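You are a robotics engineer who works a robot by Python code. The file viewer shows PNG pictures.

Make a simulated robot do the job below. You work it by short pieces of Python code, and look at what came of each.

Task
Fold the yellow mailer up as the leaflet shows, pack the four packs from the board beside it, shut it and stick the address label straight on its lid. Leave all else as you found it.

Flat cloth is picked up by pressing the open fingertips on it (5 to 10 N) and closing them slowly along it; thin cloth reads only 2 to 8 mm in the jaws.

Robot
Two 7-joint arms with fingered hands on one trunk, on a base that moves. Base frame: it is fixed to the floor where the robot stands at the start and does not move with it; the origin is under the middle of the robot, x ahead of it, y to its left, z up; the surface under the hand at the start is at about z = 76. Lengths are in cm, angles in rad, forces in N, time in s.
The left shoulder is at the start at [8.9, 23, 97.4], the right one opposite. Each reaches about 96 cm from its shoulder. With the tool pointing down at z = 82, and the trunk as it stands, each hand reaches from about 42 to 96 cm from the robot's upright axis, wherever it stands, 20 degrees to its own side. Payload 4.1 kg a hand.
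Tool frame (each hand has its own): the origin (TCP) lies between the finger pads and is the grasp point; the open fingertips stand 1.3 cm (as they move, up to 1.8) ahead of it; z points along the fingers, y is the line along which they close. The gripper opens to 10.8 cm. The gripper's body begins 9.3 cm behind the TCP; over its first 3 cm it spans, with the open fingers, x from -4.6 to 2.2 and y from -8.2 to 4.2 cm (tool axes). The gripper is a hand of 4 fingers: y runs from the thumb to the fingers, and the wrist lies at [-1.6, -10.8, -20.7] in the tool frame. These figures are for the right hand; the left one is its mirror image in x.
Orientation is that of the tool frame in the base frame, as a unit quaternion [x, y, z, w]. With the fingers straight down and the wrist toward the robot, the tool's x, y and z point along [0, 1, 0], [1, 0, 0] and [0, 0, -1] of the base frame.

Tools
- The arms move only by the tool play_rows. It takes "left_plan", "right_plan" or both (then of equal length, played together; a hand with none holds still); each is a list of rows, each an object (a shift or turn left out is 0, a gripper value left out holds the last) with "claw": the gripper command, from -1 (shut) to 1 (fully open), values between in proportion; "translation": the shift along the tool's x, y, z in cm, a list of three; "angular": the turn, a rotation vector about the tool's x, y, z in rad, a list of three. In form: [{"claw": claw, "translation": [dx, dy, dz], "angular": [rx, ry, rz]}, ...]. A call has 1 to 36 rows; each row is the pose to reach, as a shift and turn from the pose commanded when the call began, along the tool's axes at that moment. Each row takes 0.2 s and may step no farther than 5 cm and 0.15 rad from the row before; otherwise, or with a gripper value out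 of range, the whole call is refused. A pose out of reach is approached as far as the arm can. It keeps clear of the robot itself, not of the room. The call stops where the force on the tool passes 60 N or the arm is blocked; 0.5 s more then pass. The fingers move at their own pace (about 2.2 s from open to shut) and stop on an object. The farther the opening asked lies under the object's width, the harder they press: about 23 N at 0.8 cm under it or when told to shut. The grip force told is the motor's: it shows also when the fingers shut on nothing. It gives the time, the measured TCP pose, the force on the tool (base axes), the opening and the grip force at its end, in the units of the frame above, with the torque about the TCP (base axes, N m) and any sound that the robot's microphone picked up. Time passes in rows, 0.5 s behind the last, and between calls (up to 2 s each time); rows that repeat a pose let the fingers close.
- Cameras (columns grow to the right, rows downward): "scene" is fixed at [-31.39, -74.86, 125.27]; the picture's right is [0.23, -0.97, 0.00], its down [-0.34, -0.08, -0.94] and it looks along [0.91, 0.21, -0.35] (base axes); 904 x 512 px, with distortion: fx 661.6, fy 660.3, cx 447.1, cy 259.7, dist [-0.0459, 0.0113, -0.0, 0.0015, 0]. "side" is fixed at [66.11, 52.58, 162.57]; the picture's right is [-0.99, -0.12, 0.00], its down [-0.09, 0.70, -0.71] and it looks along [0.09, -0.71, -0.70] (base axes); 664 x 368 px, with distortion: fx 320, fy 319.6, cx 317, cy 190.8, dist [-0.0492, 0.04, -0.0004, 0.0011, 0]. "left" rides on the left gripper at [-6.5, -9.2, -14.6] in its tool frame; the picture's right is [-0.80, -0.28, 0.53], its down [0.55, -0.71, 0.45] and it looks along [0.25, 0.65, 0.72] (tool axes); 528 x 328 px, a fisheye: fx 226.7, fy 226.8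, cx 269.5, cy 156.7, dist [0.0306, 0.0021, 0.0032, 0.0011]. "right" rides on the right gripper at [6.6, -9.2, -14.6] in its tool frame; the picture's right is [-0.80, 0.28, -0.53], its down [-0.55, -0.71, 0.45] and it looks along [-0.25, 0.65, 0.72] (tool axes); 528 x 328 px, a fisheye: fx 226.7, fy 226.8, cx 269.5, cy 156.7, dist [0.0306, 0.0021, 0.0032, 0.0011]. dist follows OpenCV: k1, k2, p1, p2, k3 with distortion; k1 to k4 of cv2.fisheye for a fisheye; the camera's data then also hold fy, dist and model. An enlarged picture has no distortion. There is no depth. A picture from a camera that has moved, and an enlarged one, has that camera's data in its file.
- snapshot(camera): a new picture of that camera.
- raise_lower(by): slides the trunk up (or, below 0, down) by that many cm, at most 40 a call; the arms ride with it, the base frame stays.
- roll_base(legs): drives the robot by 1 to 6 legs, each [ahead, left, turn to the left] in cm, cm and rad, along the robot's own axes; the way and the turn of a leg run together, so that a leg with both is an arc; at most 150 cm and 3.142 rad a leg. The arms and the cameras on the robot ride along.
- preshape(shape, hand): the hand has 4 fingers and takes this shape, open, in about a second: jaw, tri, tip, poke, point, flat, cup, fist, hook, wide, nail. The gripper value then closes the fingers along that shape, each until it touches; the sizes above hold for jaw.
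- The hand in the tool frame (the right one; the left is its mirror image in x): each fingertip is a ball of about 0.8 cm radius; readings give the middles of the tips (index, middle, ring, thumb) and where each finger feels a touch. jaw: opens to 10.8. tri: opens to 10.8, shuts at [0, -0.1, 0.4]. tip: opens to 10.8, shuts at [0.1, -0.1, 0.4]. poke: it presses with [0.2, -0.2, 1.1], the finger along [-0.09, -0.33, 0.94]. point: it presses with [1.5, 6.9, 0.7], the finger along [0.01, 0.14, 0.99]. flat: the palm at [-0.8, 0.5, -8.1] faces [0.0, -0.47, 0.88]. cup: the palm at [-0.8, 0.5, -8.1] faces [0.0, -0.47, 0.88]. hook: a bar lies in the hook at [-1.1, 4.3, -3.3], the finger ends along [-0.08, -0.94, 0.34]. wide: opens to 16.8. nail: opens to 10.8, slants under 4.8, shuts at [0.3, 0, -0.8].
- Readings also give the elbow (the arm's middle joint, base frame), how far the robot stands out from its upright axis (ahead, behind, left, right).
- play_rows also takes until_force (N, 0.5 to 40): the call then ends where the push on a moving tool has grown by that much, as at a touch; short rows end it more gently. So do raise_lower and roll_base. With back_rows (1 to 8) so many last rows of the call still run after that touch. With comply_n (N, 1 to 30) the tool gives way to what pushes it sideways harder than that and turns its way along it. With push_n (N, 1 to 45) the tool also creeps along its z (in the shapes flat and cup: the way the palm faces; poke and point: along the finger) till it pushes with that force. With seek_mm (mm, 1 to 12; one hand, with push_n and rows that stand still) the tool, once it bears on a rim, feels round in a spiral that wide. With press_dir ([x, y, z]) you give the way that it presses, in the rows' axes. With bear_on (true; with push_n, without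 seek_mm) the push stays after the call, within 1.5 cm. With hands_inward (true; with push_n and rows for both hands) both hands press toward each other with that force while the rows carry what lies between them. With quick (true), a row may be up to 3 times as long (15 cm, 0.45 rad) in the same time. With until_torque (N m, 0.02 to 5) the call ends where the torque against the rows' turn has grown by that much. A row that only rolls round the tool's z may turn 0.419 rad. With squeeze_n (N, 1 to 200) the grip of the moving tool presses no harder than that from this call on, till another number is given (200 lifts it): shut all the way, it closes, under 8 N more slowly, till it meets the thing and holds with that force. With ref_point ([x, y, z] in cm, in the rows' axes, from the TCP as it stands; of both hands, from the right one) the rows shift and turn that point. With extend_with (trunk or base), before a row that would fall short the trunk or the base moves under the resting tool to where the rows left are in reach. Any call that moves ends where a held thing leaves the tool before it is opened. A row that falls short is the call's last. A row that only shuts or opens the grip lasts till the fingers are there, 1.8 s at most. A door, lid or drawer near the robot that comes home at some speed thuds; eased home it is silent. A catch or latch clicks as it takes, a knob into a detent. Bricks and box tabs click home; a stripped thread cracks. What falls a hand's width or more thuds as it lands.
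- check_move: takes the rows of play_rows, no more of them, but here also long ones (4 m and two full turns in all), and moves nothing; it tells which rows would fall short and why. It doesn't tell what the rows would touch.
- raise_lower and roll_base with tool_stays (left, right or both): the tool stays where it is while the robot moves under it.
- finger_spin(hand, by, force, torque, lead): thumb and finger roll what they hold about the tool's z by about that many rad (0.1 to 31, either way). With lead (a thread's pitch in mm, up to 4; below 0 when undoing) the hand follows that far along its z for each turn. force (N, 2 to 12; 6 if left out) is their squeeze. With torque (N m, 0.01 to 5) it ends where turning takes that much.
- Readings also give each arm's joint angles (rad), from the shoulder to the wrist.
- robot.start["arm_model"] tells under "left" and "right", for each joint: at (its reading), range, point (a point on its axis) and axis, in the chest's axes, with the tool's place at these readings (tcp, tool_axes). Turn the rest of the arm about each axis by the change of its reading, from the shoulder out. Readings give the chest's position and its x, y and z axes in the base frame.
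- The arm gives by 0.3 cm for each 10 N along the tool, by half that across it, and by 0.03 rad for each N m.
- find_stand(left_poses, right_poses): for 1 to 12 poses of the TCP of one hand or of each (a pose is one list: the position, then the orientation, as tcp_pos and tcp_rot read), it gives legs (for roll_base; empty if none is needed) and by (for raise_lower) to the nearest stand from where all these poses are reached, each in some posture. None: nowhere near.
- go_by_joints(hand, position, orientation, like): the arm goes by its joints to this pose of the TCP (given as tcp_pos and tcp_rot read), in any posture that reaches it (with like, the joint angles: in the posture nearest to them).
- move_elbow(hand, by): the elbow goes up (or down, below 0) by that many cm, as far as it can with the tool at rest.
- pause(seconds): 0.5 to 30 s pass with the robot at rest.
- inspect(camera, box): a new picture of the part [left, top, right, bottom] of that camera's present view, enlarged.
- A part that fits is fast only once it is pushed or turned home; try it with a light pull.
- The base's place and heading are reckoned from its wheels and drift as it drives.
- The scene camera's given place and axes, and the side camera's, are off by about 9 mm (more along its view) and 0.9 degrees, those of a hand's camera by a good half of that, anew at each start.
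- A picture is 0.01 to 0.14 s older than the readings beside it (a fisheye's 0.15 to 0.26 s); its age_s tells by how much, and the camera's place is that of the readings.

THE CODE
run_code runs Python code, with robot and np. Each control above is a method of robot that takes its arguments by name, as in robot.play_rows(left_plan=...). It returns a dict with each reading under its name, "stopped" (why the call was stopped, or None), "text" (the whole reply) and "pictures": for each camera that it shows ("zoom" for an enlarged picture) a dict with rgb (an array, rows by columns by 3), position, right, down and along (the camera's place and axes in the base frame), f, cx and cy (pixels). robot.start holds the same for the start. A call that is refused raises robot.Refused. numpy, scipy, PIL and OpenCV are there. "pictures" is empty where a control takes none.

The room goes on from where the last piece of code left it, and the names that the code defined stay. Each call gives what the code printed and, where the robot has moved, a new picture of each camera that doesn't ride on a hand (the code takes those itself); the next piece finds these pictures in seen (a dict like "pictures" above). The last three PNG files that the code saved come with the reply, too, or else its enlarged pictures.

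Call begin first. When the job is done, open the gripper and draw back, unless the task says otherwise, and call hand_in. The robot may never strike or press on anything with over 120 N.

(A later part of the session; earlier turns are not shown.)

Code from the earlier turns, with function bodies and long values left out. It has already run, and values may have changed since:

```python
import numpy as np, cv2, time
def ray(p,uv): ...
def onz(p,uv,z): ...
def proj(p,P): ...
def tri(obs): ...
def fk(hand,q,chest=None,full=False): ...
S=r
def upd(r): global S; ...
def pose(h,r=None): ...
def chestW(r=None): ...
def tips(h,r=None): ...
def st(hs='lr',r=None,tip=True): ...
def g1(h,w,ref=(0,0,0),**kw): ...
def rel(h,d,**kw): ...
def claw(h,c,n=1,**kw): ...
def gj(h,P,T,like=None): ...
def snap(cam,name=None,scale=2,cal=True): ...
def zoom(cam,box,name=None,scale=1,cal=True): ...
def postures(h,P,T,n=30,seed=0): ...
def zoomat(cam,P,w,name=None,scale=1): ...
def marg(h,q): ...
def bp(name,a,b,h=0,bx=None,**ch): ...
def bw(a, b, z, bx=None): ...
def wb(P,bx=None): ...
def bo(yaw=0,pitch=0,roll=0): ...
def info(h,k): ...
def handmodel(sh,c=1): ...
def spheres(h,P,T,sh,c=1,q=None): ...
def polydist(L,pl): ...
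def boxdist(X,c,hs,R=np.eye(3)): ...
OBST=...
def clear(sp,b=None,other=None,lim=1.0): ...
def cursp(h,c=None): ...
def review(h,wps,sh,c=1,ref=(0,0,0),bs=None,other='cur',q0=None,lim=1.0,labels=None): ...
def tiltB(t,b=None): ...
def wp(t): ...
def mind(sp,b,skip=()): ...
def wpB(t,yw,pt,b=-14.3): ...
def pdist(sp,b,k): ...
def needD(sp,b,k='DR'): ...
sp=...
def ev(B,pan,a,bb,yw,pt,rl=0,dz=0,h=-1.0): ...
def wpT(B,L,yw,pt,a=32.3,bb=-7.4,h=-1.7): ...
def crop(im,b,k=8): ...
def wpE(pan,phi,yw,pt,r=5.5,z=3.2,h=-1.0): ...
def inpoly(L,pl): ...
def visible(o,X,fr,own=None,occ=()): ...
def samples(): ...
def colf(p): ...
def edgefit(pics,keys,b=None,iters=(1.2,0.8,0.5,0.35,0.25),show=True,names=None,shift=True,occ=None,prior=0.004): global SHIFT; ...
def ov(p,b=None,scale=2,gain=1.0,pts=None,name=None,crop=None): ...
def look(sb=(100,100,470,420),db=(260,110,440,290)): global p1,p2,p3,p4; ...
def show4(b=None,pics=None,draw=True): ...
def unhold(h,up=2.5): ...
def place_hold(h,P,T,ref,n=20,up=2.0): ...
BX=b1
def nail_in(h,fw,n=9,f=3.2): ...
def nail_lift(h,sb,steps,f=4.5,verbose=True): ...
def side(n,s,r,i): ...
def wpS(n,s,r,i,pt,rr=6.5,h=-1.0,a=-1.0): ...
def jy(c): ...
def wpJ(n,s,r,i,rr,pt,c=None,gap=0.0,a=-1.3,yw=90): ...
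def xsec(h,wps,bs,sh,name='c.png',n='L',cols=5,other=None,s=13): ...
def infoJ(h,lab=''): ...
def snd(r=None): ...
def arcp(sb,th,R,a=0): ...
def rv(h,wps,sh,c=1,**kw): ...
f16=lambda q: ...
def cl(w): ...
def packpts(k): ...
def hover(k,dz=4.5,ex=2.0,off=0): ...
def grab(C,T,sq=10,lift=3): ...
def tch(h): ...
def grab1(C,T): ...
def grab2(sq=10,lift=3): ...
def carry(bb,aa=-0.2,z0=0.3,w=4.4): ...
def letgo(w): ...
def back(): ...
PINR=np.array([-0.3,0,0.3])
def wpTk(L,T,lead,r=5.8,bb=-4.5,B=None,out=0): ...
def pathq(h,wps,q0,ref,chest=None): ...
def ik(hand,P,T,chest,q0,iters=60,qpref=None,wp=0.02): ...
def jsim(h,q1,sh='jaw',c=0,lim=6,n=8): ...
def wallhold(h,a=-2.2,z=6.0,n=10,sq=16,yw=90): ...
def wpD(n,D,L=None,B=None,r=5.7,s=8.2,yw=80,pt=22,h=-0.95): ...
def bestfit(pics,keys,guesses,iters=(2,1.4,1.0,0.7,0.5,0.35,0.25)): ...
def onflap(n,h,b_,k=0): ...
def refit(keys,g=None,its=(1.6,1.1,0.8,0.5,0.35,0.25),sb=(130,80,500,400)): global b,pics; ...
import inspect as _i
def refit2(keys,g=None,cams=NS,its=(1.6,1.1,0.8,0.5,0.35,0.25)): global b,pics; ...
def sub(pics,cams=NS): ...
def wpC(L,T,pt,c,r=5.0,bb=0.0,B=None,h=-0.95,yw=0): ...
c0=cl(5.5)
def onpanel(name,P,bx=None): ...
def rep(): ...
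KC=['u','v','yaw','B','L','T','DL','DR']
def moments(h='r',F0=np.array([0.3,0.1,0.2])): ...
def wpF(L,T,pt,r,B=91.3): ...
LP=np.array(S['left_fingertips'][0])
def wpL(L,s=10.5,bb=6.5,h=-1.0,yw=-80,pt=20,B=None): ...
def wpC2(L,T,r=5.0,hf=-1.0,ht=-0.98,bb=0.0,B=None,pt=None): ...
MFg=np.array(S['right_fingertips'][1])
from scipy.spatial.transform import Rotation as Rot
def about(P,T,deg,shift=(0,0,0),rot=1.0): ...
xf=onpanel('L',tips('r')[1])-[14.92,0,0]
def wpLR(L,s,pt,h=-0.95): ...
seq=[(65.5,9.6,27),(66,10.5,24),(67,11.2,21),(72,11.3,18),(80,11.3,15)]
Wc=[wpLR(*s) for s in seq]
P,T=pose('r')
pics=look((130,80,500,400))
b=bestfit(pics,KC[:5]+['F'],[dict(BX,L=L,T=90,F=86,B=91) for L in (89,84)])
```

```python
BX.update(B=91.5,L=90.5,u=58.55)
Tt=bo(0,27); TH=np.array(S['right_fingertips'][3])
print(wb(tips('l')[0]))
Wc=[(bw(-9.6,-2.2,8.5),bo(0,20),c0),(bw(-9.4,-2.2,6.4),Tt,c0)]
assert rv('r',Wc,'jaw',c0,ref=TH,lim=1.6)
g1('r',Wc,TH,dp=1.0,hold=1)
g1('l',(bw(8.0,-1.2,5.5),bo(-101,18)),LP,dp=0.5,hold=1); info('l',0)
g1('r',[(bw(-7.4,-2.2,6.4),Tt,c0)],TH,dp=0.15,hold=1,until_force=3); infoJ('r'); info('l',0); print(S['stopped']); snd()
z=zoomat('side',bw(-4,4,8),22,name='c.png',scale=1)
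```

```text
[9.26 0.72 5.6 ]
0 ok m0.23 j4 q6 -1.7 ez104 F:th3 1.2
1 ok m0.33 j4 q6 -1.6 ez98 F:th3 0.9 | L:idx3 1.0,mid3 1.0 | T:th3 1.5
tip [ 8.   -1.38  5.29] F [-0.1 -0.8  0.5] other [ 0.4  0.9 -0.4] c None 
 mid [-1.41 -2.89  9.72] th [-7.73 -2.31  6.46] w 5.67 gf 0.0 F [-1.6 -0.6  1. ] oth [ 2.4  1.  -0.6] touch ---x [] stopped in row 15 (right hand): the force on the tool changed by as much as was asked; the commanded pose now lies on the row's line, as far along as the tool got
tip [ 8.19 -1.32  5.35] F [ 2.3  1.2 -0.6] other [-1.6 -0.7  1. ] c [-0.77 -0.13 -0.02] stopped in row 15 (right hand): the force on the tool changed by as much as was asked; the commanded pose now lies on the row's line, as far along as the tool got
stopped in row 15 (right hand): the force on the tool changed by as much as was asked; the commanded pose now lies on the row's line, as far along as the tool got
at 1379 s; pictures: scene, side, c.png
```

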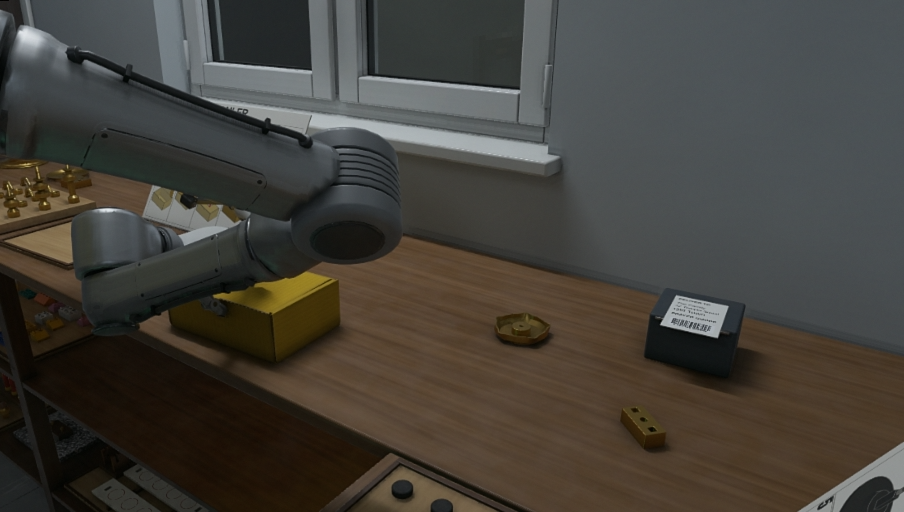

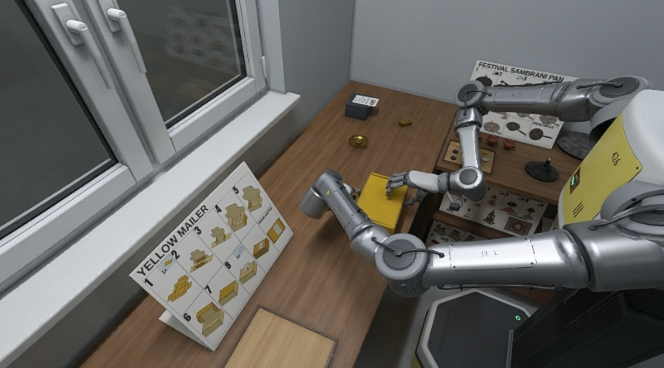

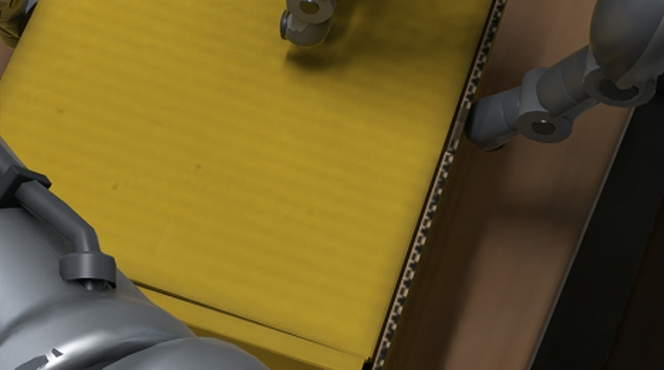

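```python
g1('r',[(bw(-7.35,-2.2,6.4),Tt,c0)],TH,dp=0.1,hold=1,until_force=2.5); infoJ('r'); print(S['stopped']); snd()
upd(robot.pause(seconds=6)); infoJ('r')
g1('r',[(bw(-9.2,-2.2,6.5),Tt,c0)],TH,dp=0.3)
g1('l',(bw(9.5,-1.2,5.7),bo(-101,18)),LP,dp=0.5)
Ws=[(bw(10,0,11),bo(-98,18)),(bw(7,12,16),bo(-85,15)),(bw(0,24,18),bo(-65,10))]
assert rv('l',Ws,'point',ref=LP,lim=2)
Wc=[(bw(-9.4,-2.2,10),bo(0,18),c0),(bw(-7,-2,15),bo(0,6),c0)]
assert rv('r',Wc,'jaw',c0,ref=TH,lim=1.6)
g1('l',Ws,LP,dp=2); g1('r',Wc,TH,dp=1.5,hold=2); st()
pics=look((130,80,500,400)); b=edgefit(pics,['u','v','yaw','B','L','F'],dict(BX,F=89,u=58.7),iters=(0.8,0.5,0.35,0.25)); show4(b,pics)
```

```text
mid [-1.23 -2.89  9.65] th [-7.7  -2.22  6.45] w 5.55 gf 0.1 F [-3.3  0.7 -0.3] oth [3.4 0.6 0.1] touch ---x [] stopped in row 6 (right hand): the force on the tool changed by as much as was asked; the commanded pose now lies on the row's line, as far along as the tool got
stopped in row 6 (right hand): the force on the tool changed by as much as was asked; the commanded pose now lies on the row's line, as far along as the tool got
 mid [-1.2  -2.91  9.66] th [-7.46 -2.18  6.59] w 5.5 gf 0.1 F [-3.5 -0.1 -0. ] oth [ 3.1  0.2 -0.3] touch ---x [] 
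0 ok m0.90 j5 q6 -1.1 ez107 
1 ok m0.80 j4 q6 -1.0 ez107 
2 ok m0.32 j4 q6 -0.8 ez113 
0 ok m0.20 j4 q6 -1.7 ez105 
1 ok m0.19 j4 q6 -1.6 ez111 
l P [55.14 26.6  92.95] ypr [-61.3  10.4   0.2] F [0.3 0.1 1. ] w 10.35 gf 0.0 point q [ 0.92  1.5  -1.22  2.21  1.61 -0.43 -0.27] elb [ 23.  60. 124.]
   tips [[57.04, 19.98, 94.13], [55.29, 28.76, 98.83], [56.47, 29.81, 99.45], [55.6, 23.51, 96.54]]
r P [55.18 -5.81 91.83] ypr [3.2 6.1 0. ] F [-0.1 -0.8  0.3] w 5.52 gf 0.0 jaw q [ 1.24  0.8  -1.63  2.33  0.4  -1.53  1.9 ] elb [ 43. -42. 117.]
   tips [[58.63, -4.79, 91.87], [58.76, -6.62, 91.84], [58.87, -8.38, 92.22], [51.79, -6.27, 91.16]]
   >> None ['left_mean force: [0.4, 0.06, -0.08]', 'right_mean force: [0.26, -0.08, -0.15]']
{'u': 58.63, 'v': -3.81, 'yaw': 4.3, 'B': 90.69, 'L': 90.2, 'F': 89.43} n 1388 med 0.030 cam shifts {'right': [0.07, 0.11, -0.23], 'left': [0.01, 0.09, 0.1], 'scene': [-0.02, 0.07, -0.05], 'side': [0.01, -0.1, 0.34]}
at 1397 s; pictures: scene, side, a.png, b.png
```

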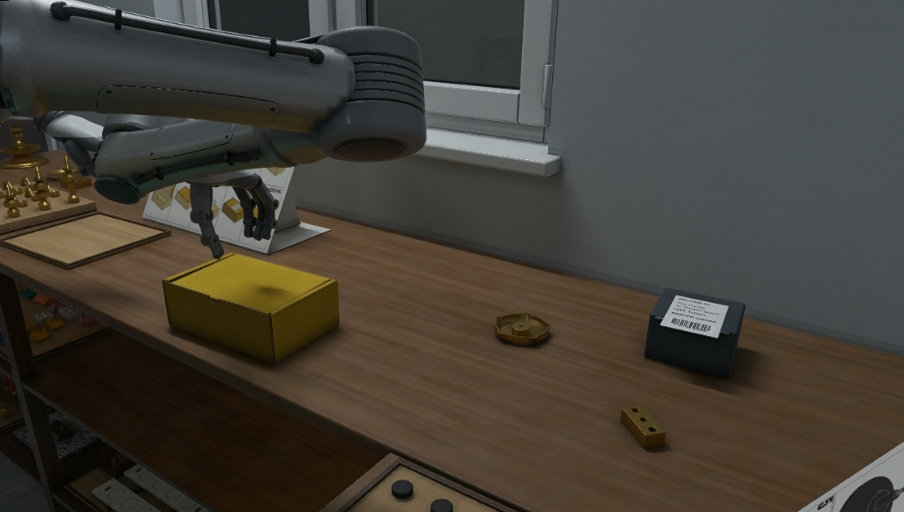

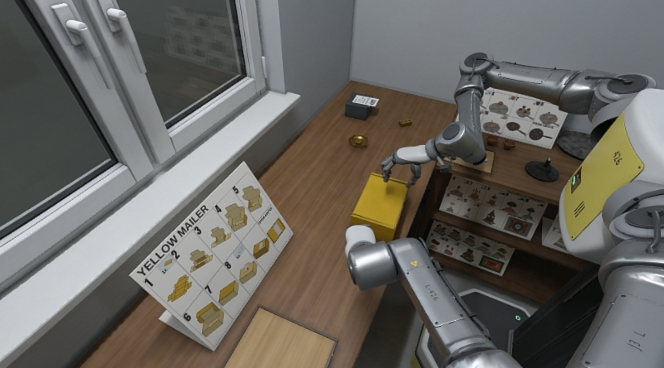

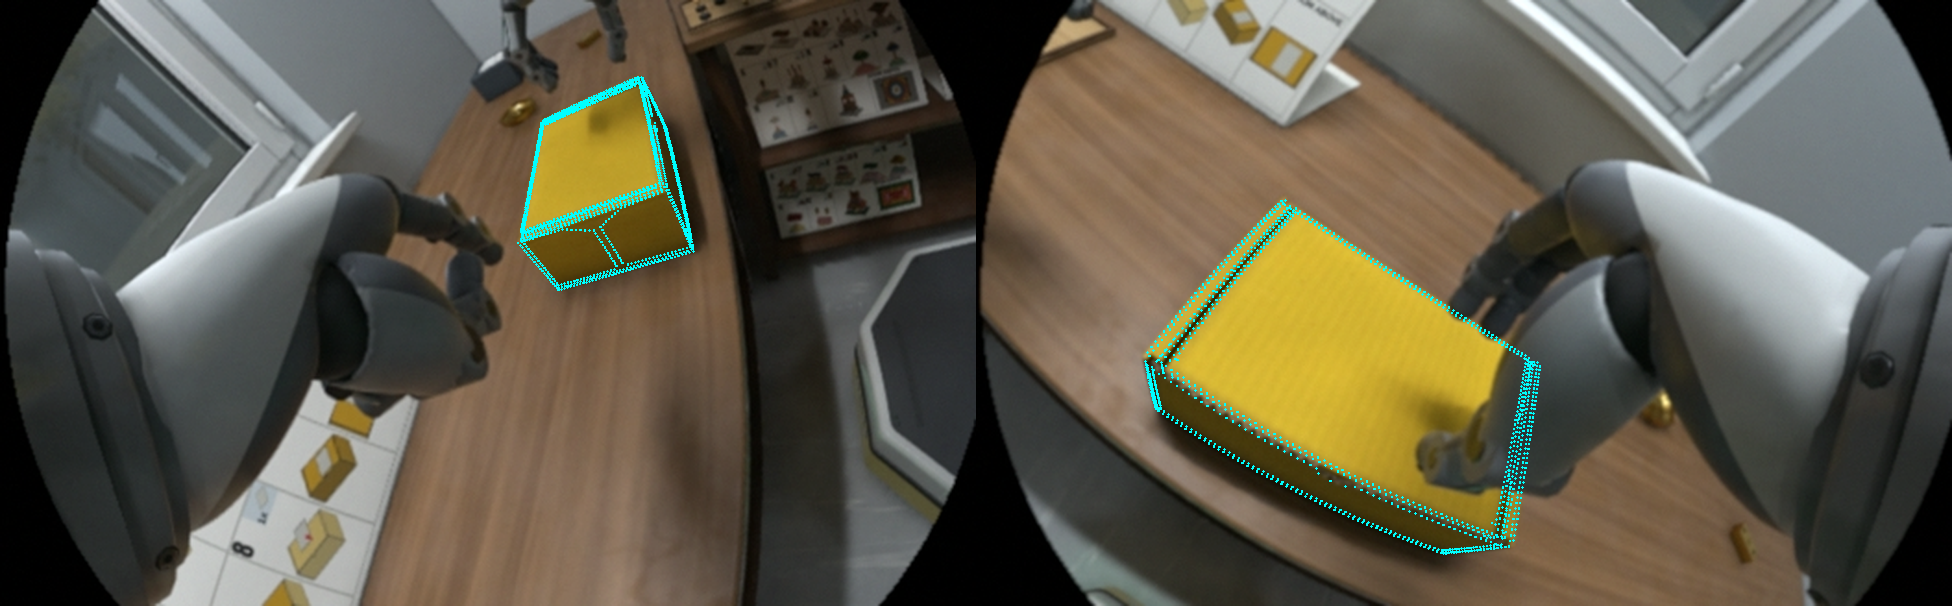

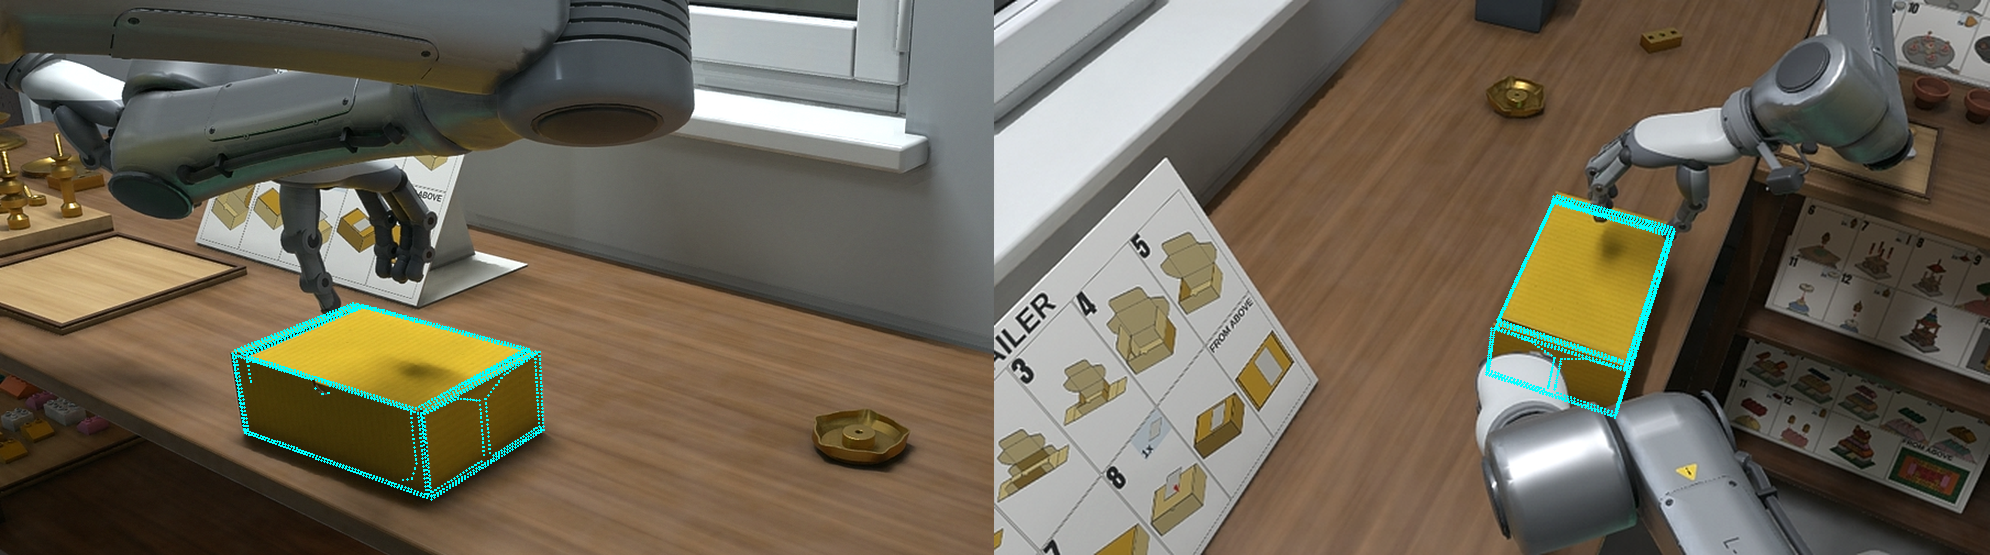

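```python
BX.update(b); BX0=dict(BX)
zs=zoom('scene',(620,265,770,385)) if True else None
zd=zoom('side',(335,82,395,125))
from PIL import Image
Image.fromarray(zs['rgb']).save('c.png'); Image.fromarray(zd['rgb']).save('d.png')
print(zs['rgb'].shape, zd['rgb'].shape); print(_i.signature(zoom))
```

```text
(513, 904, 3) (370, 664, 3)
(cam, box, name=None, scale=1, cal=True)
at 1397 s; pictures: c.png, d.png
```

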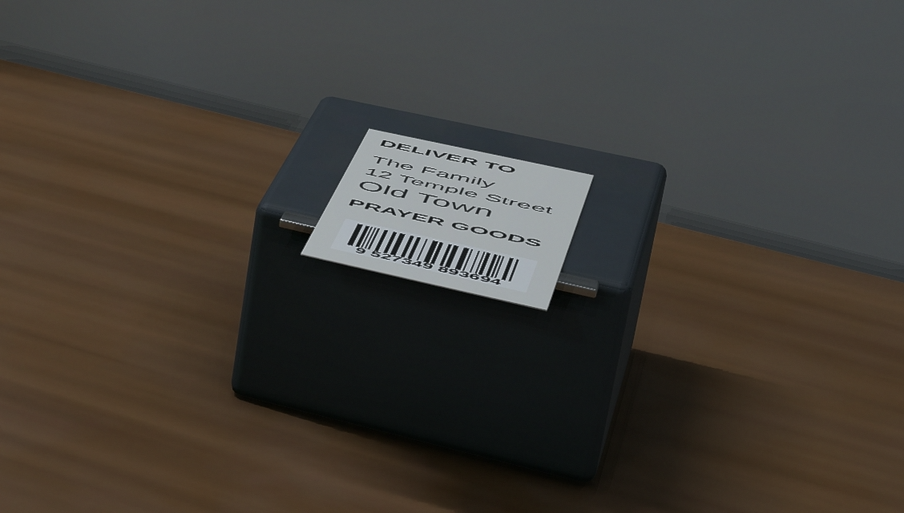

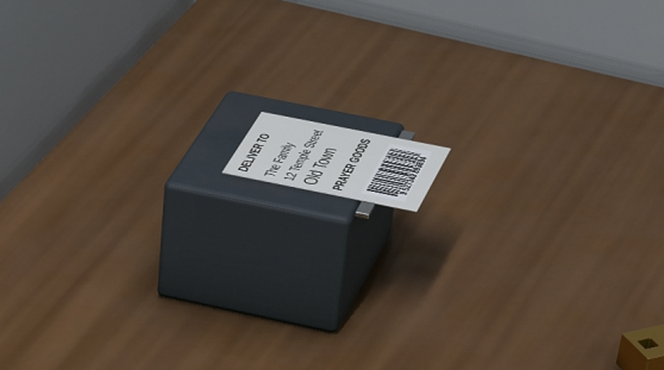

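```python
cs=[(369,129),(594,175),(547,310),(301,254)]; cd=[(222,170),(260,112),(450,148),(418,211)]
LC=[]
for a_,b_ in zip(cs,cd):
    r=tri([(zs,a_),(zd,b_)]); print(r); LC.append(np.array(r[0] if isinstance(r,tuple) else r))
LC=np.array(LC)
print([np.linalg.norm(LC[i]-LC[(i+1)%4]).round(2) for i in range(4)])
d=(LC[0]+LC[1]-LC[2]-LC[3])/2; print('yaw',np.degrees(np.arctan2(d[1],d[0])),'centre',LC.mean(0))
for a_,b_ in [((234,392),(338,331)),((258,209),(352,214)),((325,97),(166,184)),((279,222),(371,215))]:
    print(tri([(zs,a_),(zd,b_)]))
print('brass block',onz(seen['scene'] if 'scene' in seen else zs,(0,0),76) if False else '')
print(OBST)
```

```text
(array([ 93.23, -59.54,  83.74]), [0.06928729198840462, 0.06928729198840919])
(array([ 94.02, -67.03,  83.67]), [0.010312327717429117, 0.010312327717452094])
(array([ 82.66, -68.12,  83.72]), [0.019134407755705313, 0.019134407755697958])
(array([ 81.85, -60.62,  83.73]), [0.004712235185071853, 0.004712235185087839])
[np.float64(7.53), np.float64(11.41), np.float64(7.55), np.float64(11.43)]
yaw 5.437576846968659 centre [ 87.94 -63.83  83.72]
(array([ 84.86, -58.31,  76.41]), [0.016868046655501772, 0.016868046655502733])
(array([ 84.84, -58.35,  83.68]), [0.1926251593620162, 0.19262515936202754])
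(array([ 95.67, -57.22,  83.45]), [0.003951890864029211, 0.003951890864029592])
(array([ 84.08, -59.21,  83.59]), [0.009277231577845291, 0.009277231577818687])
brass block 
{'leaflet': ((100, 39, 89.5), (7, 21.5, 13.5)), 'dish': ((81.5, -39.8, 77.5), (5, 5, 1.8)), 'block': ((67, -64, 77), (5, 5, 1.5)), 'sill': ((110, 20, 97), (6, 55, 2)), 'wall': ((115, 0, 120), (5, 200, 60)), 'sidetable': ((0, -75, 38), (47, 36, 41)), 'board': ((64, 53, 77.5), (14, 14, 2)), 'tray': ((66, 96, 82), (14, 20, 7))}
at 1397 s; pictures: none, as the robot has not moved
```

```python
zs2=zoom('scene',(590,395,700,460)); zd2=zoom('side',(380,108,430,138))
Image.fromarray(zs2['rgb']).save('c.png'); Image.fromarray(zd2['rgb']).save('d.png')
def pu(yaw,tilt,roll=0):
    y_,t_=np.radians(yaw),np.radians(tilt)
    z=np.array([np.cos(y_)*np.cos(t_),np.sin(y_)*np.cos(t_),-np.sin(t_)]); y=np.array([-np.cos(y_)*np.sin(t_),-np.sin(y_)*np.sin(t_),-np.cos(t_)])
    T=np.c_[np.cross(y,z),y,z]
    return T@Rot.from_rotvec([0,0,np.radians(roll)]).as_matrix()
LF=(LC[2]+LC[3])/2; LY=5.6; ld=np.array([np.cos(np.radians(LY)),np.sin(np.radians(LY)),0])
print(LF, S['right_joint angles'], chestW())
for j,jj in enumerate(robot.start['arm_model']['right']['joints'] if 'joints' in robot.start['arm_model']['right'] else []): print(j,jj['range'])
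for yw in (5,-10,-20):
    print('pick yaw',yw); r=postures('r',LF+ld*0.7,pu(yw,8)); print(r if r is not None else '')
print('place'); r=postures('r',bw(-5,-2,10.5),pu(-12,14)); print(r if r is not None else '')
```

```text
[ 82.25 -64.37  83.72] [1.244, 0.803, -1.634, 2.332, 0.398, -1.529, 1.895] (array([  1.52,   0.13, 121.67]), array([[ 1., -0.,  0.],
       [ 0.,  1.,  0.],
       [-0., -0.,  1.]]))
pick yaw 5
[(np.float64(0.5018806431444558), array([ 0.91,  0.93, -1.03,  0.57,  1.97, -0.54,  2.5 ]), array([ 36.6 , -48.37, 110.74])), (np.float64(0.4724018811995865), array([ 0.81,  0.69,  0.12,  0.51,  0.95, -0.85,  2.41]), array([ 37.51, -44.09, 105.65])), (np.float64(0.34722861635441404), array([ 0.99,  0.61,  2.22,  0.38,  2.5 ,  0.88, -1.52]), array([ 38.96, -43.  , 106.8 ])), (np.float64(0.3287068093462617), array([ 0.91,  0.63,  0.53,  0.36,  0.62, -0.88,  2.24]), array([ 39.77, -42.56, 107.79])), (np.float64(0.26475484093628354), array([ 0.96,  0.87, -2.14,  0.3 ,  0.55,  0.59, -1.46]), array([ 36.61, -47.11, 108.41]))]
pick yaw -10
[(np.float64(0.7371446081793858), array([ 1.05,  1.03, -1.83,  0.89,  1.17, -0.09, -2.2 ]), array([ 36.3 , -50.16, 114.57])), (np.float64(0.5625586202557651), array([ 1.08,  1.02, -2.  ,  0.84,  0.86,  0.02, -1.78]), array([ 36.7 , -49.85, 114.87])), (np.float64(0.5123535865805144), array([ 1.04,  0.4 ,  1.39,  0.55, -0.31, -0.82,  2.33]), array([ 42.95, -35.54, 107.03])), (np.float64(0.47400896022051964), array([ 0.92,  0.97, -1.58,  0.51, -0.47,  0.29, -0.76]), array([ 35.28, -49.54, 110.39])), (np.float64(0.39393358532324385), array([ 0.84,  0.93, -1.2 ,  0.43, -0.93,  0.39, -0.63]), array([ 34.99, -48.91, 108.57])), (np.float64(0.35239870069931833), array([ 0.74,  0.81, -0.3 ,  0.39, -1.8 ,  0.58, -0.59]), array([ 34.74, -47.3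 , 105.6 ])), (np.float64(0.23138834224658344), array([ 1.09,  0.39,  2.12,  0.76,  2.63,  0.82, -1.42]), array([ 43.1 , -34.58, 106.63])), (np.float64(0.13078402585394544), array([ 1.25,  0.92, -2.17,  0.75,  2.66, -0.1 ,  2.87]), array([ 40.87, -45.79, 117.71]))]
pick yaw -20
[(np.float64(0.8681889566987012), array([ 0.89,  0.99, -1.38,  0.9 ,  0.83, -0.38, -2.06]), array([ 34.7 , -50.2 , 110.63])), (np.float64(0.7834330029471972), array([ 1.03,  1.01, -1.78,  0.9 ,  0.78, -0.23, -1.72]), array([ 36.32, -49.87, 113.73])), (np.float64(0.4878652288372676), array([ 1.11,  0.34,  1.61,  0.56, -0.64, -0.67,  2.51]), array([ 44.26, -32.93, 108.02])), (np.float64(0.4438115352659224), array([ 0.78,  0.87, -0.63,  0.48, -1.91,  0.5 , -0.05]), array([ 35.06, -48.13, 107.35])), (np.float64(0.4406574840524552), array([ 0.9 ,  0.94, -1.22,  0.48, -1.4 ,  0.37, -0.03]), array([ 35.98, -48.72, 110.12])), (np.float64(0.21344467681999824), array([ 1.09,  0.31,  2.  ,  0.83,  2.65,  0.72, -1.19]), array([ 43.43, -31.82, 105.65]))]
place
[(np.float64(0.4393898395025677), array([ 1.46,  0.45, -1.76,  2.  , -2.42,  1.54,  2.25]), array([ 48.48, -26.79, 119.9 ])), (np.float64(0.28000729809092206), array([ 1.37,  0.5 , -1.99,  2.23,  0.51, -1.63, -0.65]), array([ 47.47, -30.14, 116.28])), (np.float64(0.19138902287742487), array([ 0.23,  0.06, -0.91,  2.03, -0.42, -1.82, -2.1 ]), array([ 18.91, -23.24,  84.77])), (np.float64(0.16606962303606917), array([-0.02, -0.24, -0.38,  2.21,  2.6 ,  1.62,  0.31]), array([ 10.56, -13.63,  84.74])), (np.float64(0.08241017135882966), array([ 0.53,  0.34, -1.21,  2.11, -0.08, -1.92, -1.62]), array([ 29.63, -31.76,  90.49])), (np.float64(0.020000000000000018), array([ 2.3 , -0.36, -2.55,  1.93, -2.2 ,  0.6 , -2.98]), array([ 33.37,   6.52, 134.34]))]
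at 1397 s; pictures: c.png, d.png
```

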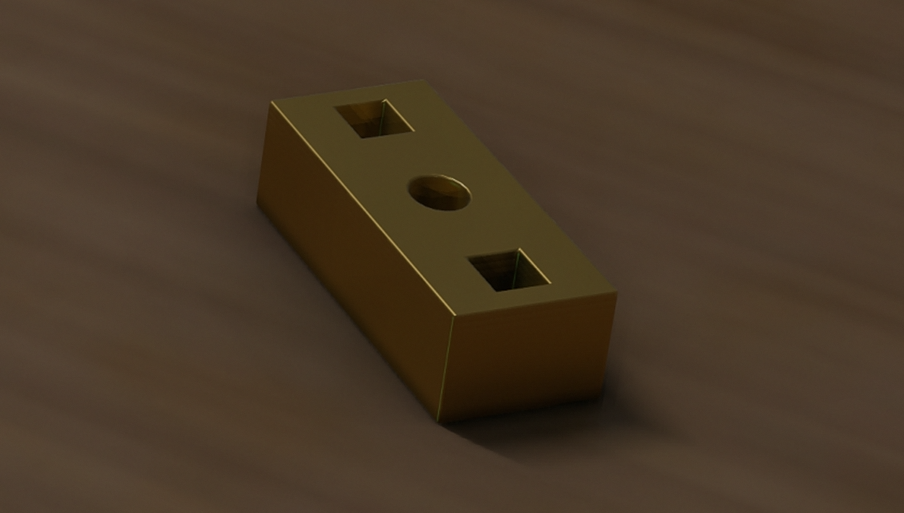

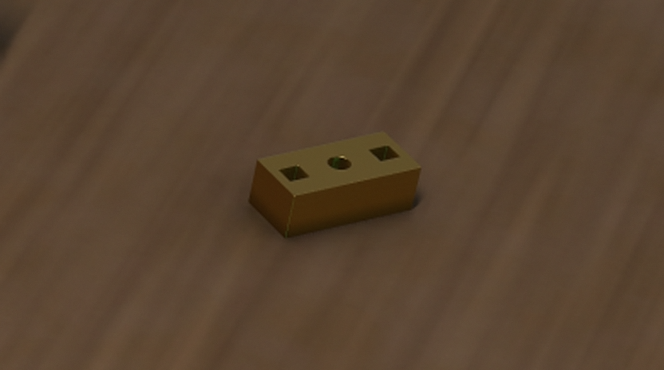

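```python
for a_,b_ in [((273,101),(294,195)),((424,80),(257,159)),((616,293),(385,132)),((455,316),(421,169))]:
    print(tri([(zs2,a_),(zd2,b_)]))
am=robot.start['arm_model']['right']
print({k:(v if k!='joints' else None) for k,v in am.items()} if isinstance(am,dict) else am)
import types
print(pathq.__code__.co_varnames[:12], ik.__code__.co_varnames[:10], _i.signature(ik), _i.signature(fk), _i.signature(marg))
print([l for l in S['text'].split('\n') if 'stands out' in l or 'trunk' in l or 'robot x' in l])
```

```text
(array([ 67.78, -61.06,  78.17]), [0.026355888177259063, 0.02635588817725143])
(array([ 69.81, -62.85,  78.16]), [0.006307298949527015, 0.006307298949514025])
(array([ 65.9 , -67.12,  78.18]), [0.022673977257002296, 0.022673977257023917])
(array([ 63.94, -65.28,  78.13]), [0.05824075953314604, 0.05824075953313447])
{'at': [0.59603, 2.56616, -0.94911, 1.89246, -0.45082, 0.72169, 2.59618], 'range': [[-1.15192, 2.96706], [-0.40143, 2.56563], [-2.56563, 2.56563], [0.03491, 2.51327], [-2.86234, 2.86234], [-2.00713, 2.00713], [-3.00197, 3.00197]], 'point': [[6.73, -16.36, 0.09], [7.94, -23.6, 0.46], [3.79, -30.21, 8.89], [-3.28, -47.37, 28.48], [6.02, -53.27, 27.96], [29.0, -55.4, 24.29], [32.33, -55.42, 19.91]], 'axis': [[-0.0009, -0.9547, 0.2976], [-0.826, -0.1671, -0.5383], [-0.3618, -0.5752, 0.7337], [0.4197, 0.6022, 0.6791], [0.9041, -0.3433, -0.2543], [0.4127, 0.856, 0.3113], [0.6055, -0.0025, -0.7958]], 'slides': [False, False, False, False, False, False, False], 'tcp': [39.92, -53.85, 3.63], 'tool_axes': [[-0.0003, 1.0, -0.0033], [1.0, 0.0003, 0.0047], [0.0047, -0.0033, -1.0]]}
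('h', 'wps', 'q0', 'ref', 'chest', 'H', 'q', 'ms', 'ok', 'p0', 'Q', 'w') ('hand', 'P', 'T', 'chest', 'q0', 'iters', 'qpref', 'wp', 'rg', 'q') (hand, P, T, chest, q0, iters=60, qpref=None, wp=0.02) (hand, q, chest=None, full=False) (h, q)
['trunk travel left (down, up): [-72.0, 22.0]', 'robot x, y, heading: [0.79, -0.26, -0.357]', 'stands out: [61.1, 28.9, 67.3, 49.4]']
at 1397 s; pictures: none, as the robot has not moved
```

```python
OBST['block']=((66.9,-64.1,77.1),(3.0,3.1,1.1))
OBST['disp']=((90.9,-63.6,79.85),(5.5,6.3,3.8))
ch=chestW()
HY=LY-18
Pp=np.array([64,-26,96.]); Tp=pu(HY,22)
q,e1,ea=(lambda r:(r[0],r[1],r[2]) if isinstance(r,tuple) else (r,0,0))(ik('right',Pp,Tp,ch,np.array([1.2,0.7,-1.8,1.8,0.5,-1.3,-0.9])))
print(np.round(q,2),e1,ea,marg('right',q) if True else '')
```

```text
[ 1.24  1.16 -1.57  2.28  0.73 -1.31 -1.33] 6.07087979554246e-14 7.77133181244107e-16 (np.float64(0.23701883485555264), 4)
at 1397 s; pictures: none, as the robot has not moved
```

```python
Pp=np.array([68,-24,95.]); Tp=pu(HY,20)
q,e1,ea=ik('right',Pp,Tp,ch,np.array([1.2,0.9,-1.7,1.9,0.6,-1.2,-1.1])); print(np.round(q,2),e1,marg('right',q))
qp=q.copy()
jsim('r',qp,'jaw',c0,lim=8,n=10)
TP=pu(HY,8); G=LF+ld*0.8
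Wp=[(Pp,Tp),(np.array([72,-50,95.]),pu(HY,14)),(G-ld*4+[0,0,4],TP),(G-ld*3,TP),(G,TP)]
rv('r',Wp,'jaw',-0.55,ref=PINR,q0=qp,lim=4)
sp=spheres('r',G-TP@np.array(PINR),TP,'jaw',-0.55)
print(type(sp), sp[0] if isinstance(sp,list) else '')
```

```text
Traceback (most recent call last):
  File "code198", line 2, in <module>
    q,e1,ea=ik('right',Pp,Tp,ch,np.array([1.2,0.9,-1.7,1.9,0.6,-1.2,-1.1])); print(np.round(q,2),e1,marg('right',q))
    ^^^^^^^
ValueError: too many values to unpack (expected 3)
at 1397 s; pictures: none, as the robot has not moved
```

```python
r=ik('right',Pp,Tp,ch,np.array([1.2,0.9,-1.7,1.9,0.6,-1.2,-1.1])); print(r[1:]); qp=r[0].copy(); print(qp.round(2),marg('right',qp))
jsim('r',qp,'jaw',c0,lim=8,n=10)
TP=pu(HY,8); G=LF+ld*0.8
Wp=[(Pp,Tp),(np.array([72,-50,95.]),pu(HY,14)),(G-ld*4+[0,0,4],TP),(G-ld*3,TP),(G,TP)]
rv('r',Wp,'jaw',-0.55,ref=PINR,q0=qp,lim=4)
sp=spheres('r',G-TP@np.array(PINR),TP,'jaw',-0.55)
print(type(sp), sp[0] if isinstance(sp,list) else '')
```

```text
(np.float64(2.5618982671915014e-14), np.float64(2.183455976564201e-16), array([[  8.26, -16.22, 121.75],
       [ 10.31, -23.14, 123.14],
       [ 18.22, -31.47, 122.82],
       [ 38.7 , -48.91, 120.74],
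       [ 43.5 , -39.99, 116.38],
       [ 52.97, -19.03, 112.26],
       [ 55.89, -19.68, 107.64]]))
[ 1.23  1.05 -1.55  2.14  0.7  -1.3  -1.35] (np.float64(0.3723589270614873), 4)
   [-4. -2. 16.] F:th3 6.7 | L:th3 6.7,idx3 7.2 | T:th3 6.8
   [-3. -4. 15.] F:th3 6.4 | L:idx3 6.3,th3 6.4 | T:th3 6.6 | DR:th3 7.8 | RR:th3 7.8 | IR:th3 7.8
   [-2. -7. 15.] F:th3 6.9 | L:idx3 5.6,mid3 6.4 | T:th3 7.0 | DR:th3 6.9,mid3 7.2 | EFR:th3 7.2 | SR:th3 6.9,mid3 7.7 | RR:th3 6.6,mid3 7.2 | IR:th3 6.7,mid3 7.2
   [ -1. -10.  16.] B:idx3 7.6,mid3 7.7 | L:idx3 5.1,mid3 6.2 | DR:idx3 5.6,mid3 6.4 | EBR:idx3 6.7,mid3 7.1 | EFR:idx3 7.3 | SR:idx3 6.0,mid3 6.6 | RR:idx3 5.6,mid3 6.2 | IR:idx3 5.7,mid3 6.3
   [  0. -13.  16.] B:idx3 7.1,mid3 7.2 | L:idx3 5.0,mid3 6.1 | DR:idx3 5.1,mid3 6.3 | EBR:idx3 5.8,mid3 6.8 | EFR:idx3 6.9 | SR:idx3 5.1,mid3 6.2 | RR:idx3 4.8,mid3 6.0 | IR:idx3 5.0,mid3 6.1
   [  2. -15.  17.] B:idx3 6.9,mid3 7.1 | L:idx3 5.7,idx2 5.9 | DR:idx3 5.8,idx2 6.0 | EBR:idx3 6.0,idx2 6.7 | EFR:idx3 7.5,idx2 7.6 | SR:idx3 5.3,idx2 5.9 | RR:idx3 5.2,idx2 5.7 | IR:idx3 5.5,idx2 5.9
   [  3. -17.  17.] B:mid3 7.3,mid2 7.4 | L:idx2 6.3,idx1 6.3 | DR:idx2 6.4,idx1 6.4 | EBR:idx2 6.9,idx3 6.9 | EFR:idx2 7.5,idx1 7.5 | SR:idx2 6.1,idx3 6.1 | RR:idx2 6.0,idx3 6.0 | IR:idx2 6.2,idx1 6.2
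   [  5. -19.  18.] B:mid2 7.6,mid1 7.7 | L:mid2 6.4,mid1 6.4 | DR:mid2 6.6,mid1 6.6 | EBR:mid2 6.9,mid1 6.9 | SR:mid2 6.2,mid1 6.2 | RR:mid2 6.1,mid1 6.1 | IR:mid2 6.3,mid1 6.3
   [  6. -20.  19.] L:mid2 7.5,mid1 7.5 | DR:mid2 7.6,mid1 7.6 | EBR:mid2 7.6,mid1 7.6 | SR:mid2 6.9,mid1 6.9 | RR:mid2 6.8,mid1 6.8 | IR:mid2 7.2,mid1 7.2
   [  8. -21.  19.] SR:ring1 7.9,ring2 7.9 | RR:ring1 7.8,ring2 7.8
0 ok m0.36 j4 q6 -1.3 ez120 
1 ok m0.64 j4 q6 -0.8 ez122 
2 ok m1.03 j3 q6 -0.3 ez116 
3 ok m0.99 j3 q6 -0.2 ez113 table:mid2 2.4,mid1 2.4 | block:mid1 1.3,idx1 1.4 | disp:mid3 3.6,ring3 3.6
4 ok m0.78 j3 q6 -0.1 ez114 table:mid2 2.4,mid1 2.4 | block:palm 2.6,idx1 2.7 | disp:mid3 0.6,ring3 0.6
<class 'tuple'>
at 1397 s; pictures: none, as the robot has not moved
```

```python
rel('r',[1.5,-2,2],dp=1.5)
gj('r',Pp-Tp@np.array(PINR),Tp,like=[float(x) for x in qp]); st()
claw('r',-1,9,squeeze_n=10); print(S['right_fingertips'],S['right_width'],S['right_grip_force'],S.get('right_touch'))
p=snap('right'); Image.fromarray(p['rgb']).resize((1056,656),Image.LANCZOS).save('c.png')
claw('r',-0.55,4); print(S['right_fingertips'],S['right_width'])
```

```text
l P [55.15 26.57 92.94] ypr [-61.3  10.4   0.1] F [ 0.7 -0.1  0.7] w 10.35 gf 0.1 point q [ 0.94  1.51 -1.23  2.22  1.62 -0.43 -0.28] elb [ 23.  59. 124.]
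   tips [[57.05, 19.96, 94.13], [55.31, 28.74, 98.82], [56.49, 29.78, 99.44], [55.62, 23.49, 96.53]]
r P [ 67.53 -24.13  95.03] ypr [167.7 -70.2   0.1] F [0.3 0.9 0.5] w 5.52 gf 0.2 jaw q [ 1.24  1.07 -1.55  2.17  0.7  -1.32 -1.35] elb [ 38. -50. 121.]
   tips [[66.51, -24.76, 91.63], [66.92, -22.97, 91.6], [66.93, -21.17, 91.68], [69.0, -24.18, 98.18]]
[[0.95, 0.41, 0.5], [-1.03, 0.19, 0.41], [-2.74, 0.37, -0.02], [0.21, -0.56, 0.29]] 0.01 10.1 None
[[0.92, 1.96, 0.45], [-1.0, 2.01, 0.33], [-2.86, 1.95, 0.05], [-0.18, -1.97, 0.32]] 2.42
at 1408 s; pictures: scene, side, c.png
```

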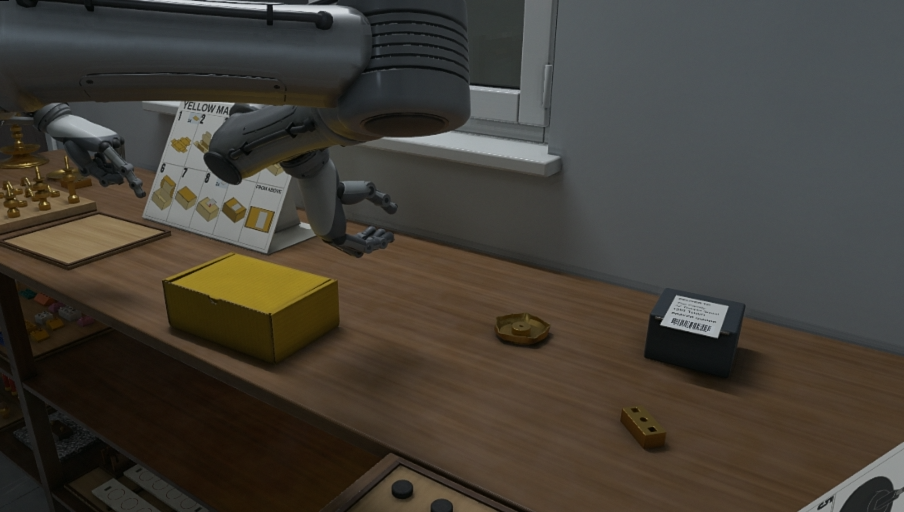

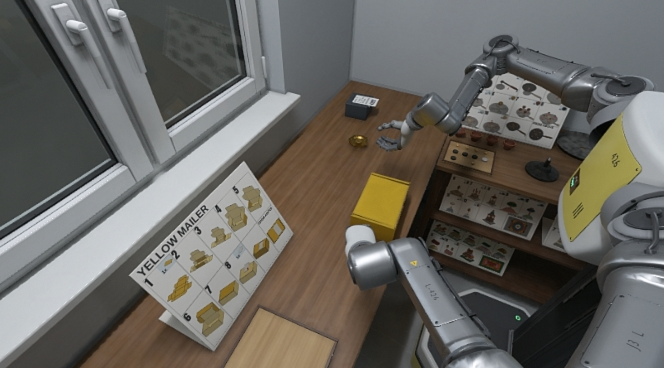

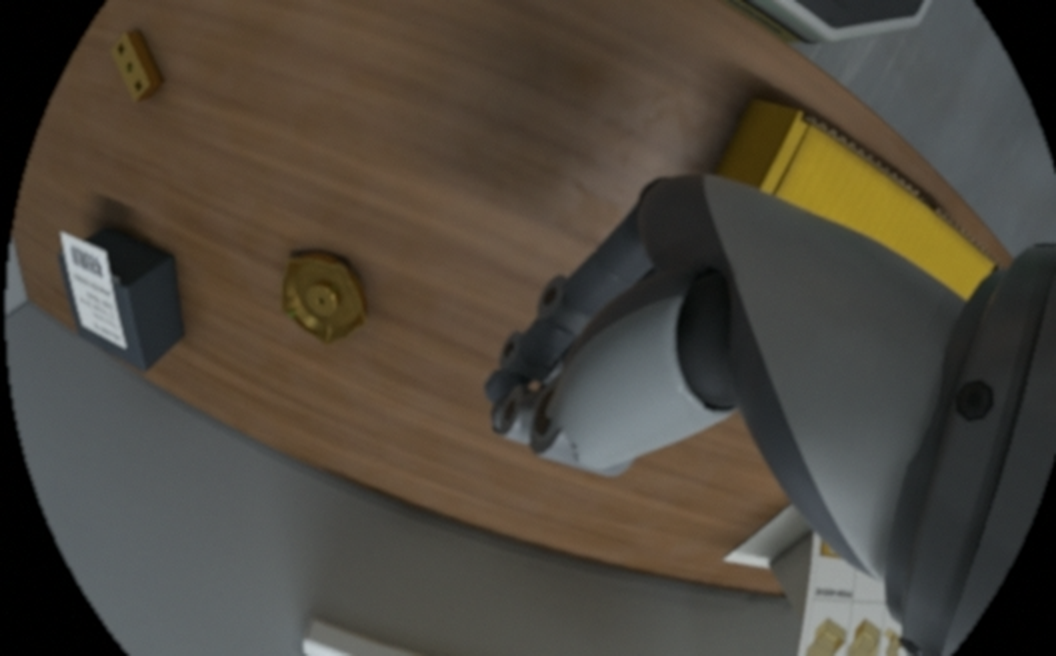

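```python
HY=LY-15; TP=pu(HY,8); G=LF+ld*0.7
Wp=[(np.array([72,-48,94.]),pu(HY,14),-0.55),(G-ld*3.5+[0,0,3.5],TP,-0.55)]
assert rv('r',Wp,'jaw',-0.55,ref=PINR,lim=4)
g1('r',Wp,PINR,dp=2.5,hold=3); st()
pr=snap('right'); zs=zoom('scene',(600,255,780,385)); zd=zoom('side',(335,82,415,127))
zr=zoomat('right',G+ld*3,18)
Image.fromarray(zs['rgb']).save('c.png'); Image.fromarray(zd['rgb']).save('d.png'); Image.fromarray(zr['rgb']).save('e.png'); print(zr['rgb'].shape)
```

```text
0 ok m0.62 j4 q6 -0.8 ez121 
1 ok m0.94 j3 q6 -0.2 ez117 
l P [55.06 26.61 92.86] ypr [-61.3  10.4   0.2] F [ 0.1  0.6 -0.2] w 10.35 gf 0.1 point q [ 0.94  1.51 -1.23  2.22  1.62 -0.43 -0.28] elb [ 24.  60. 124.]
   tips [[56.96, 20.0, 94.04], [55.21, 28.77, 98.74], [56.39, 29.82, 99.36], [55.52, 23.52, 96.45]]
r P [ 79.24 -64.93  87.45] ypr [170.6 -81.7   0.3] F [ 0.3  1.  -0.2] w 2.42 gf 0.2 jaw q [ 1.01  1.25 -1.67  1.19  0.83 -0.2  -2.  ] elb [ 31. -56. 118.]
   tips [[79.24, -65.88, 85.45], [79.43, -63.96, 85.41], [79.47, -62.08, 85.5], [79.86, -64.84, 89.35]]
   >> None ['left_mean force: [0.11, 0.1, 0.0]', 'right_mean force: [-0.22, -0.34, -0.22]']
(528, 528, 3)
at 1413 s; pictures: scene, side, c.png, d.png, e.png
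```

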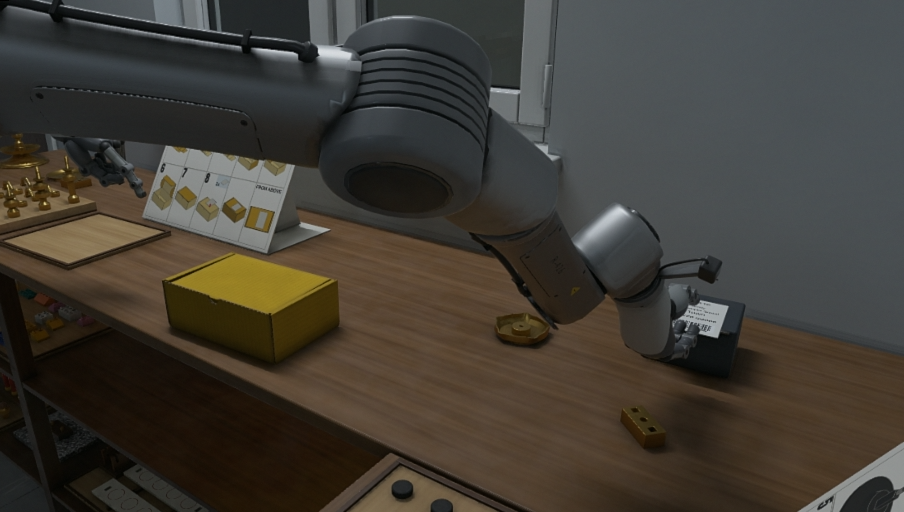

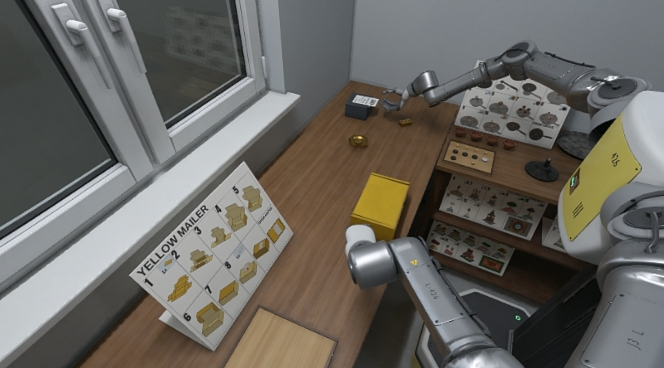

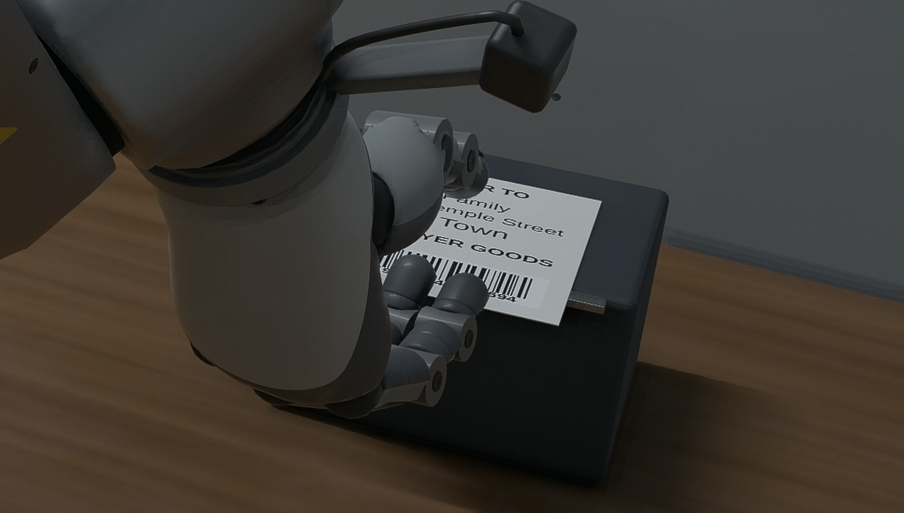

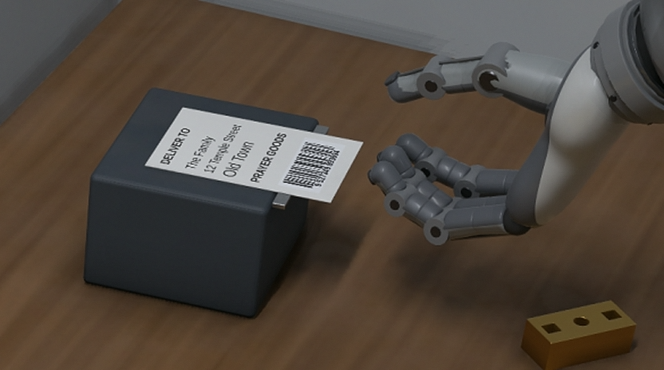

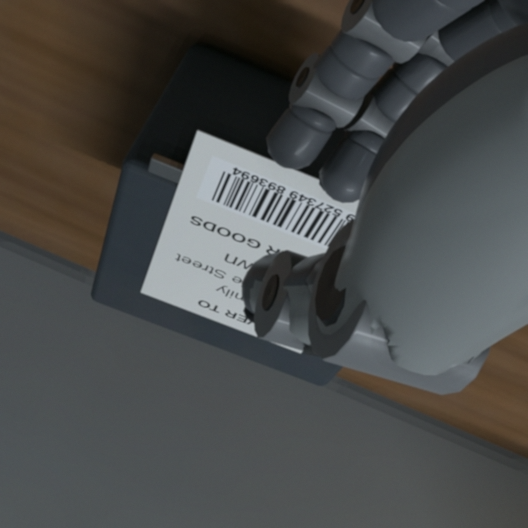

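```python
t=tips('r')
for k in range(4): print(k,t[k].round(2),np.round(proj(zs,t[k])).astype(int),np.round(proj(zd,t[k])).astype(int),np.round(proj(zr,t[k])).astype(int))
print(tri([(zs,(465,297)),(zd,(409,148))]), tri([(zs,(411,278)),(zd,(391,162))]))
for c in LC: print(np.round(proj(zr,c)).astype(int),np.round(proj(zd,c)).astype(int))
print(onz(zr,(197,130),83.72),onz(zr,(141,292),83.72))
from PIL import ImageDraw
def mark(p,pts,name,R=0.8):
    im=Image.fromarray(p['rgb']).resize((p['rgb'].shape[1]*2,p['rgb'].shape[0]*2),Image.LANCZOS); d=ImageDraw.Draw(im)
    for Q in pts:
        u_=np.ravel(proj(p,Q))*2; e=np.linalg.norm(np.ravel(proj(p,Q+np.array([0,0,1e-3]))*0)) ; rr=R*p['f']/np.linalg.norm(Q-camW(p))*2 if R else 3
        d.ellipse([u_[0]-rr,u_[1]-rr,u_[0]+rr,u_[1]+rr],outline=(255,0,0))
    im.save(name)
def camW(p):
    r=ray(p,(p['cx'],p['cy'])); return np.array(r[0])
mark(zs,t,'c.png'); mark(zd,t,'d.png'); mark(zr,t,'e.png')
```

```text
0 [ 79.24 -65.88  85.45] [[472 300]] [[409 146]] [[288 155]]
1 [ 79.43 -63.96  85.41] [[415 283]] [[395 160]] [[345 186]]
2 [ 79.47 -62.08  85.5 ] [[360 265]] [[383 173]] [[401 216]]
3 [ 79.86 -64.84  89.35] [[463 178]] [[403  89]] [[278 300]]
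(array([ 79.16, -65.65,  85.48]), [0.037178008321377715, 0.03717800832136857]) (array([ 79.6 , -63.75,  85.41]), [0.055184093399368424, 0.05518409339937505])
[[302 362]] [[145 164]]
[[145 301]] [[181 108]]
[[200 145]] [[363 142]]
[[410 228]] [[332 202]]
[[ 82.03 -68.44  83.72]] [[ 93.28 -67.38  83.72]]
at 1413 s; pictures: c.png, d.png, e.png
```

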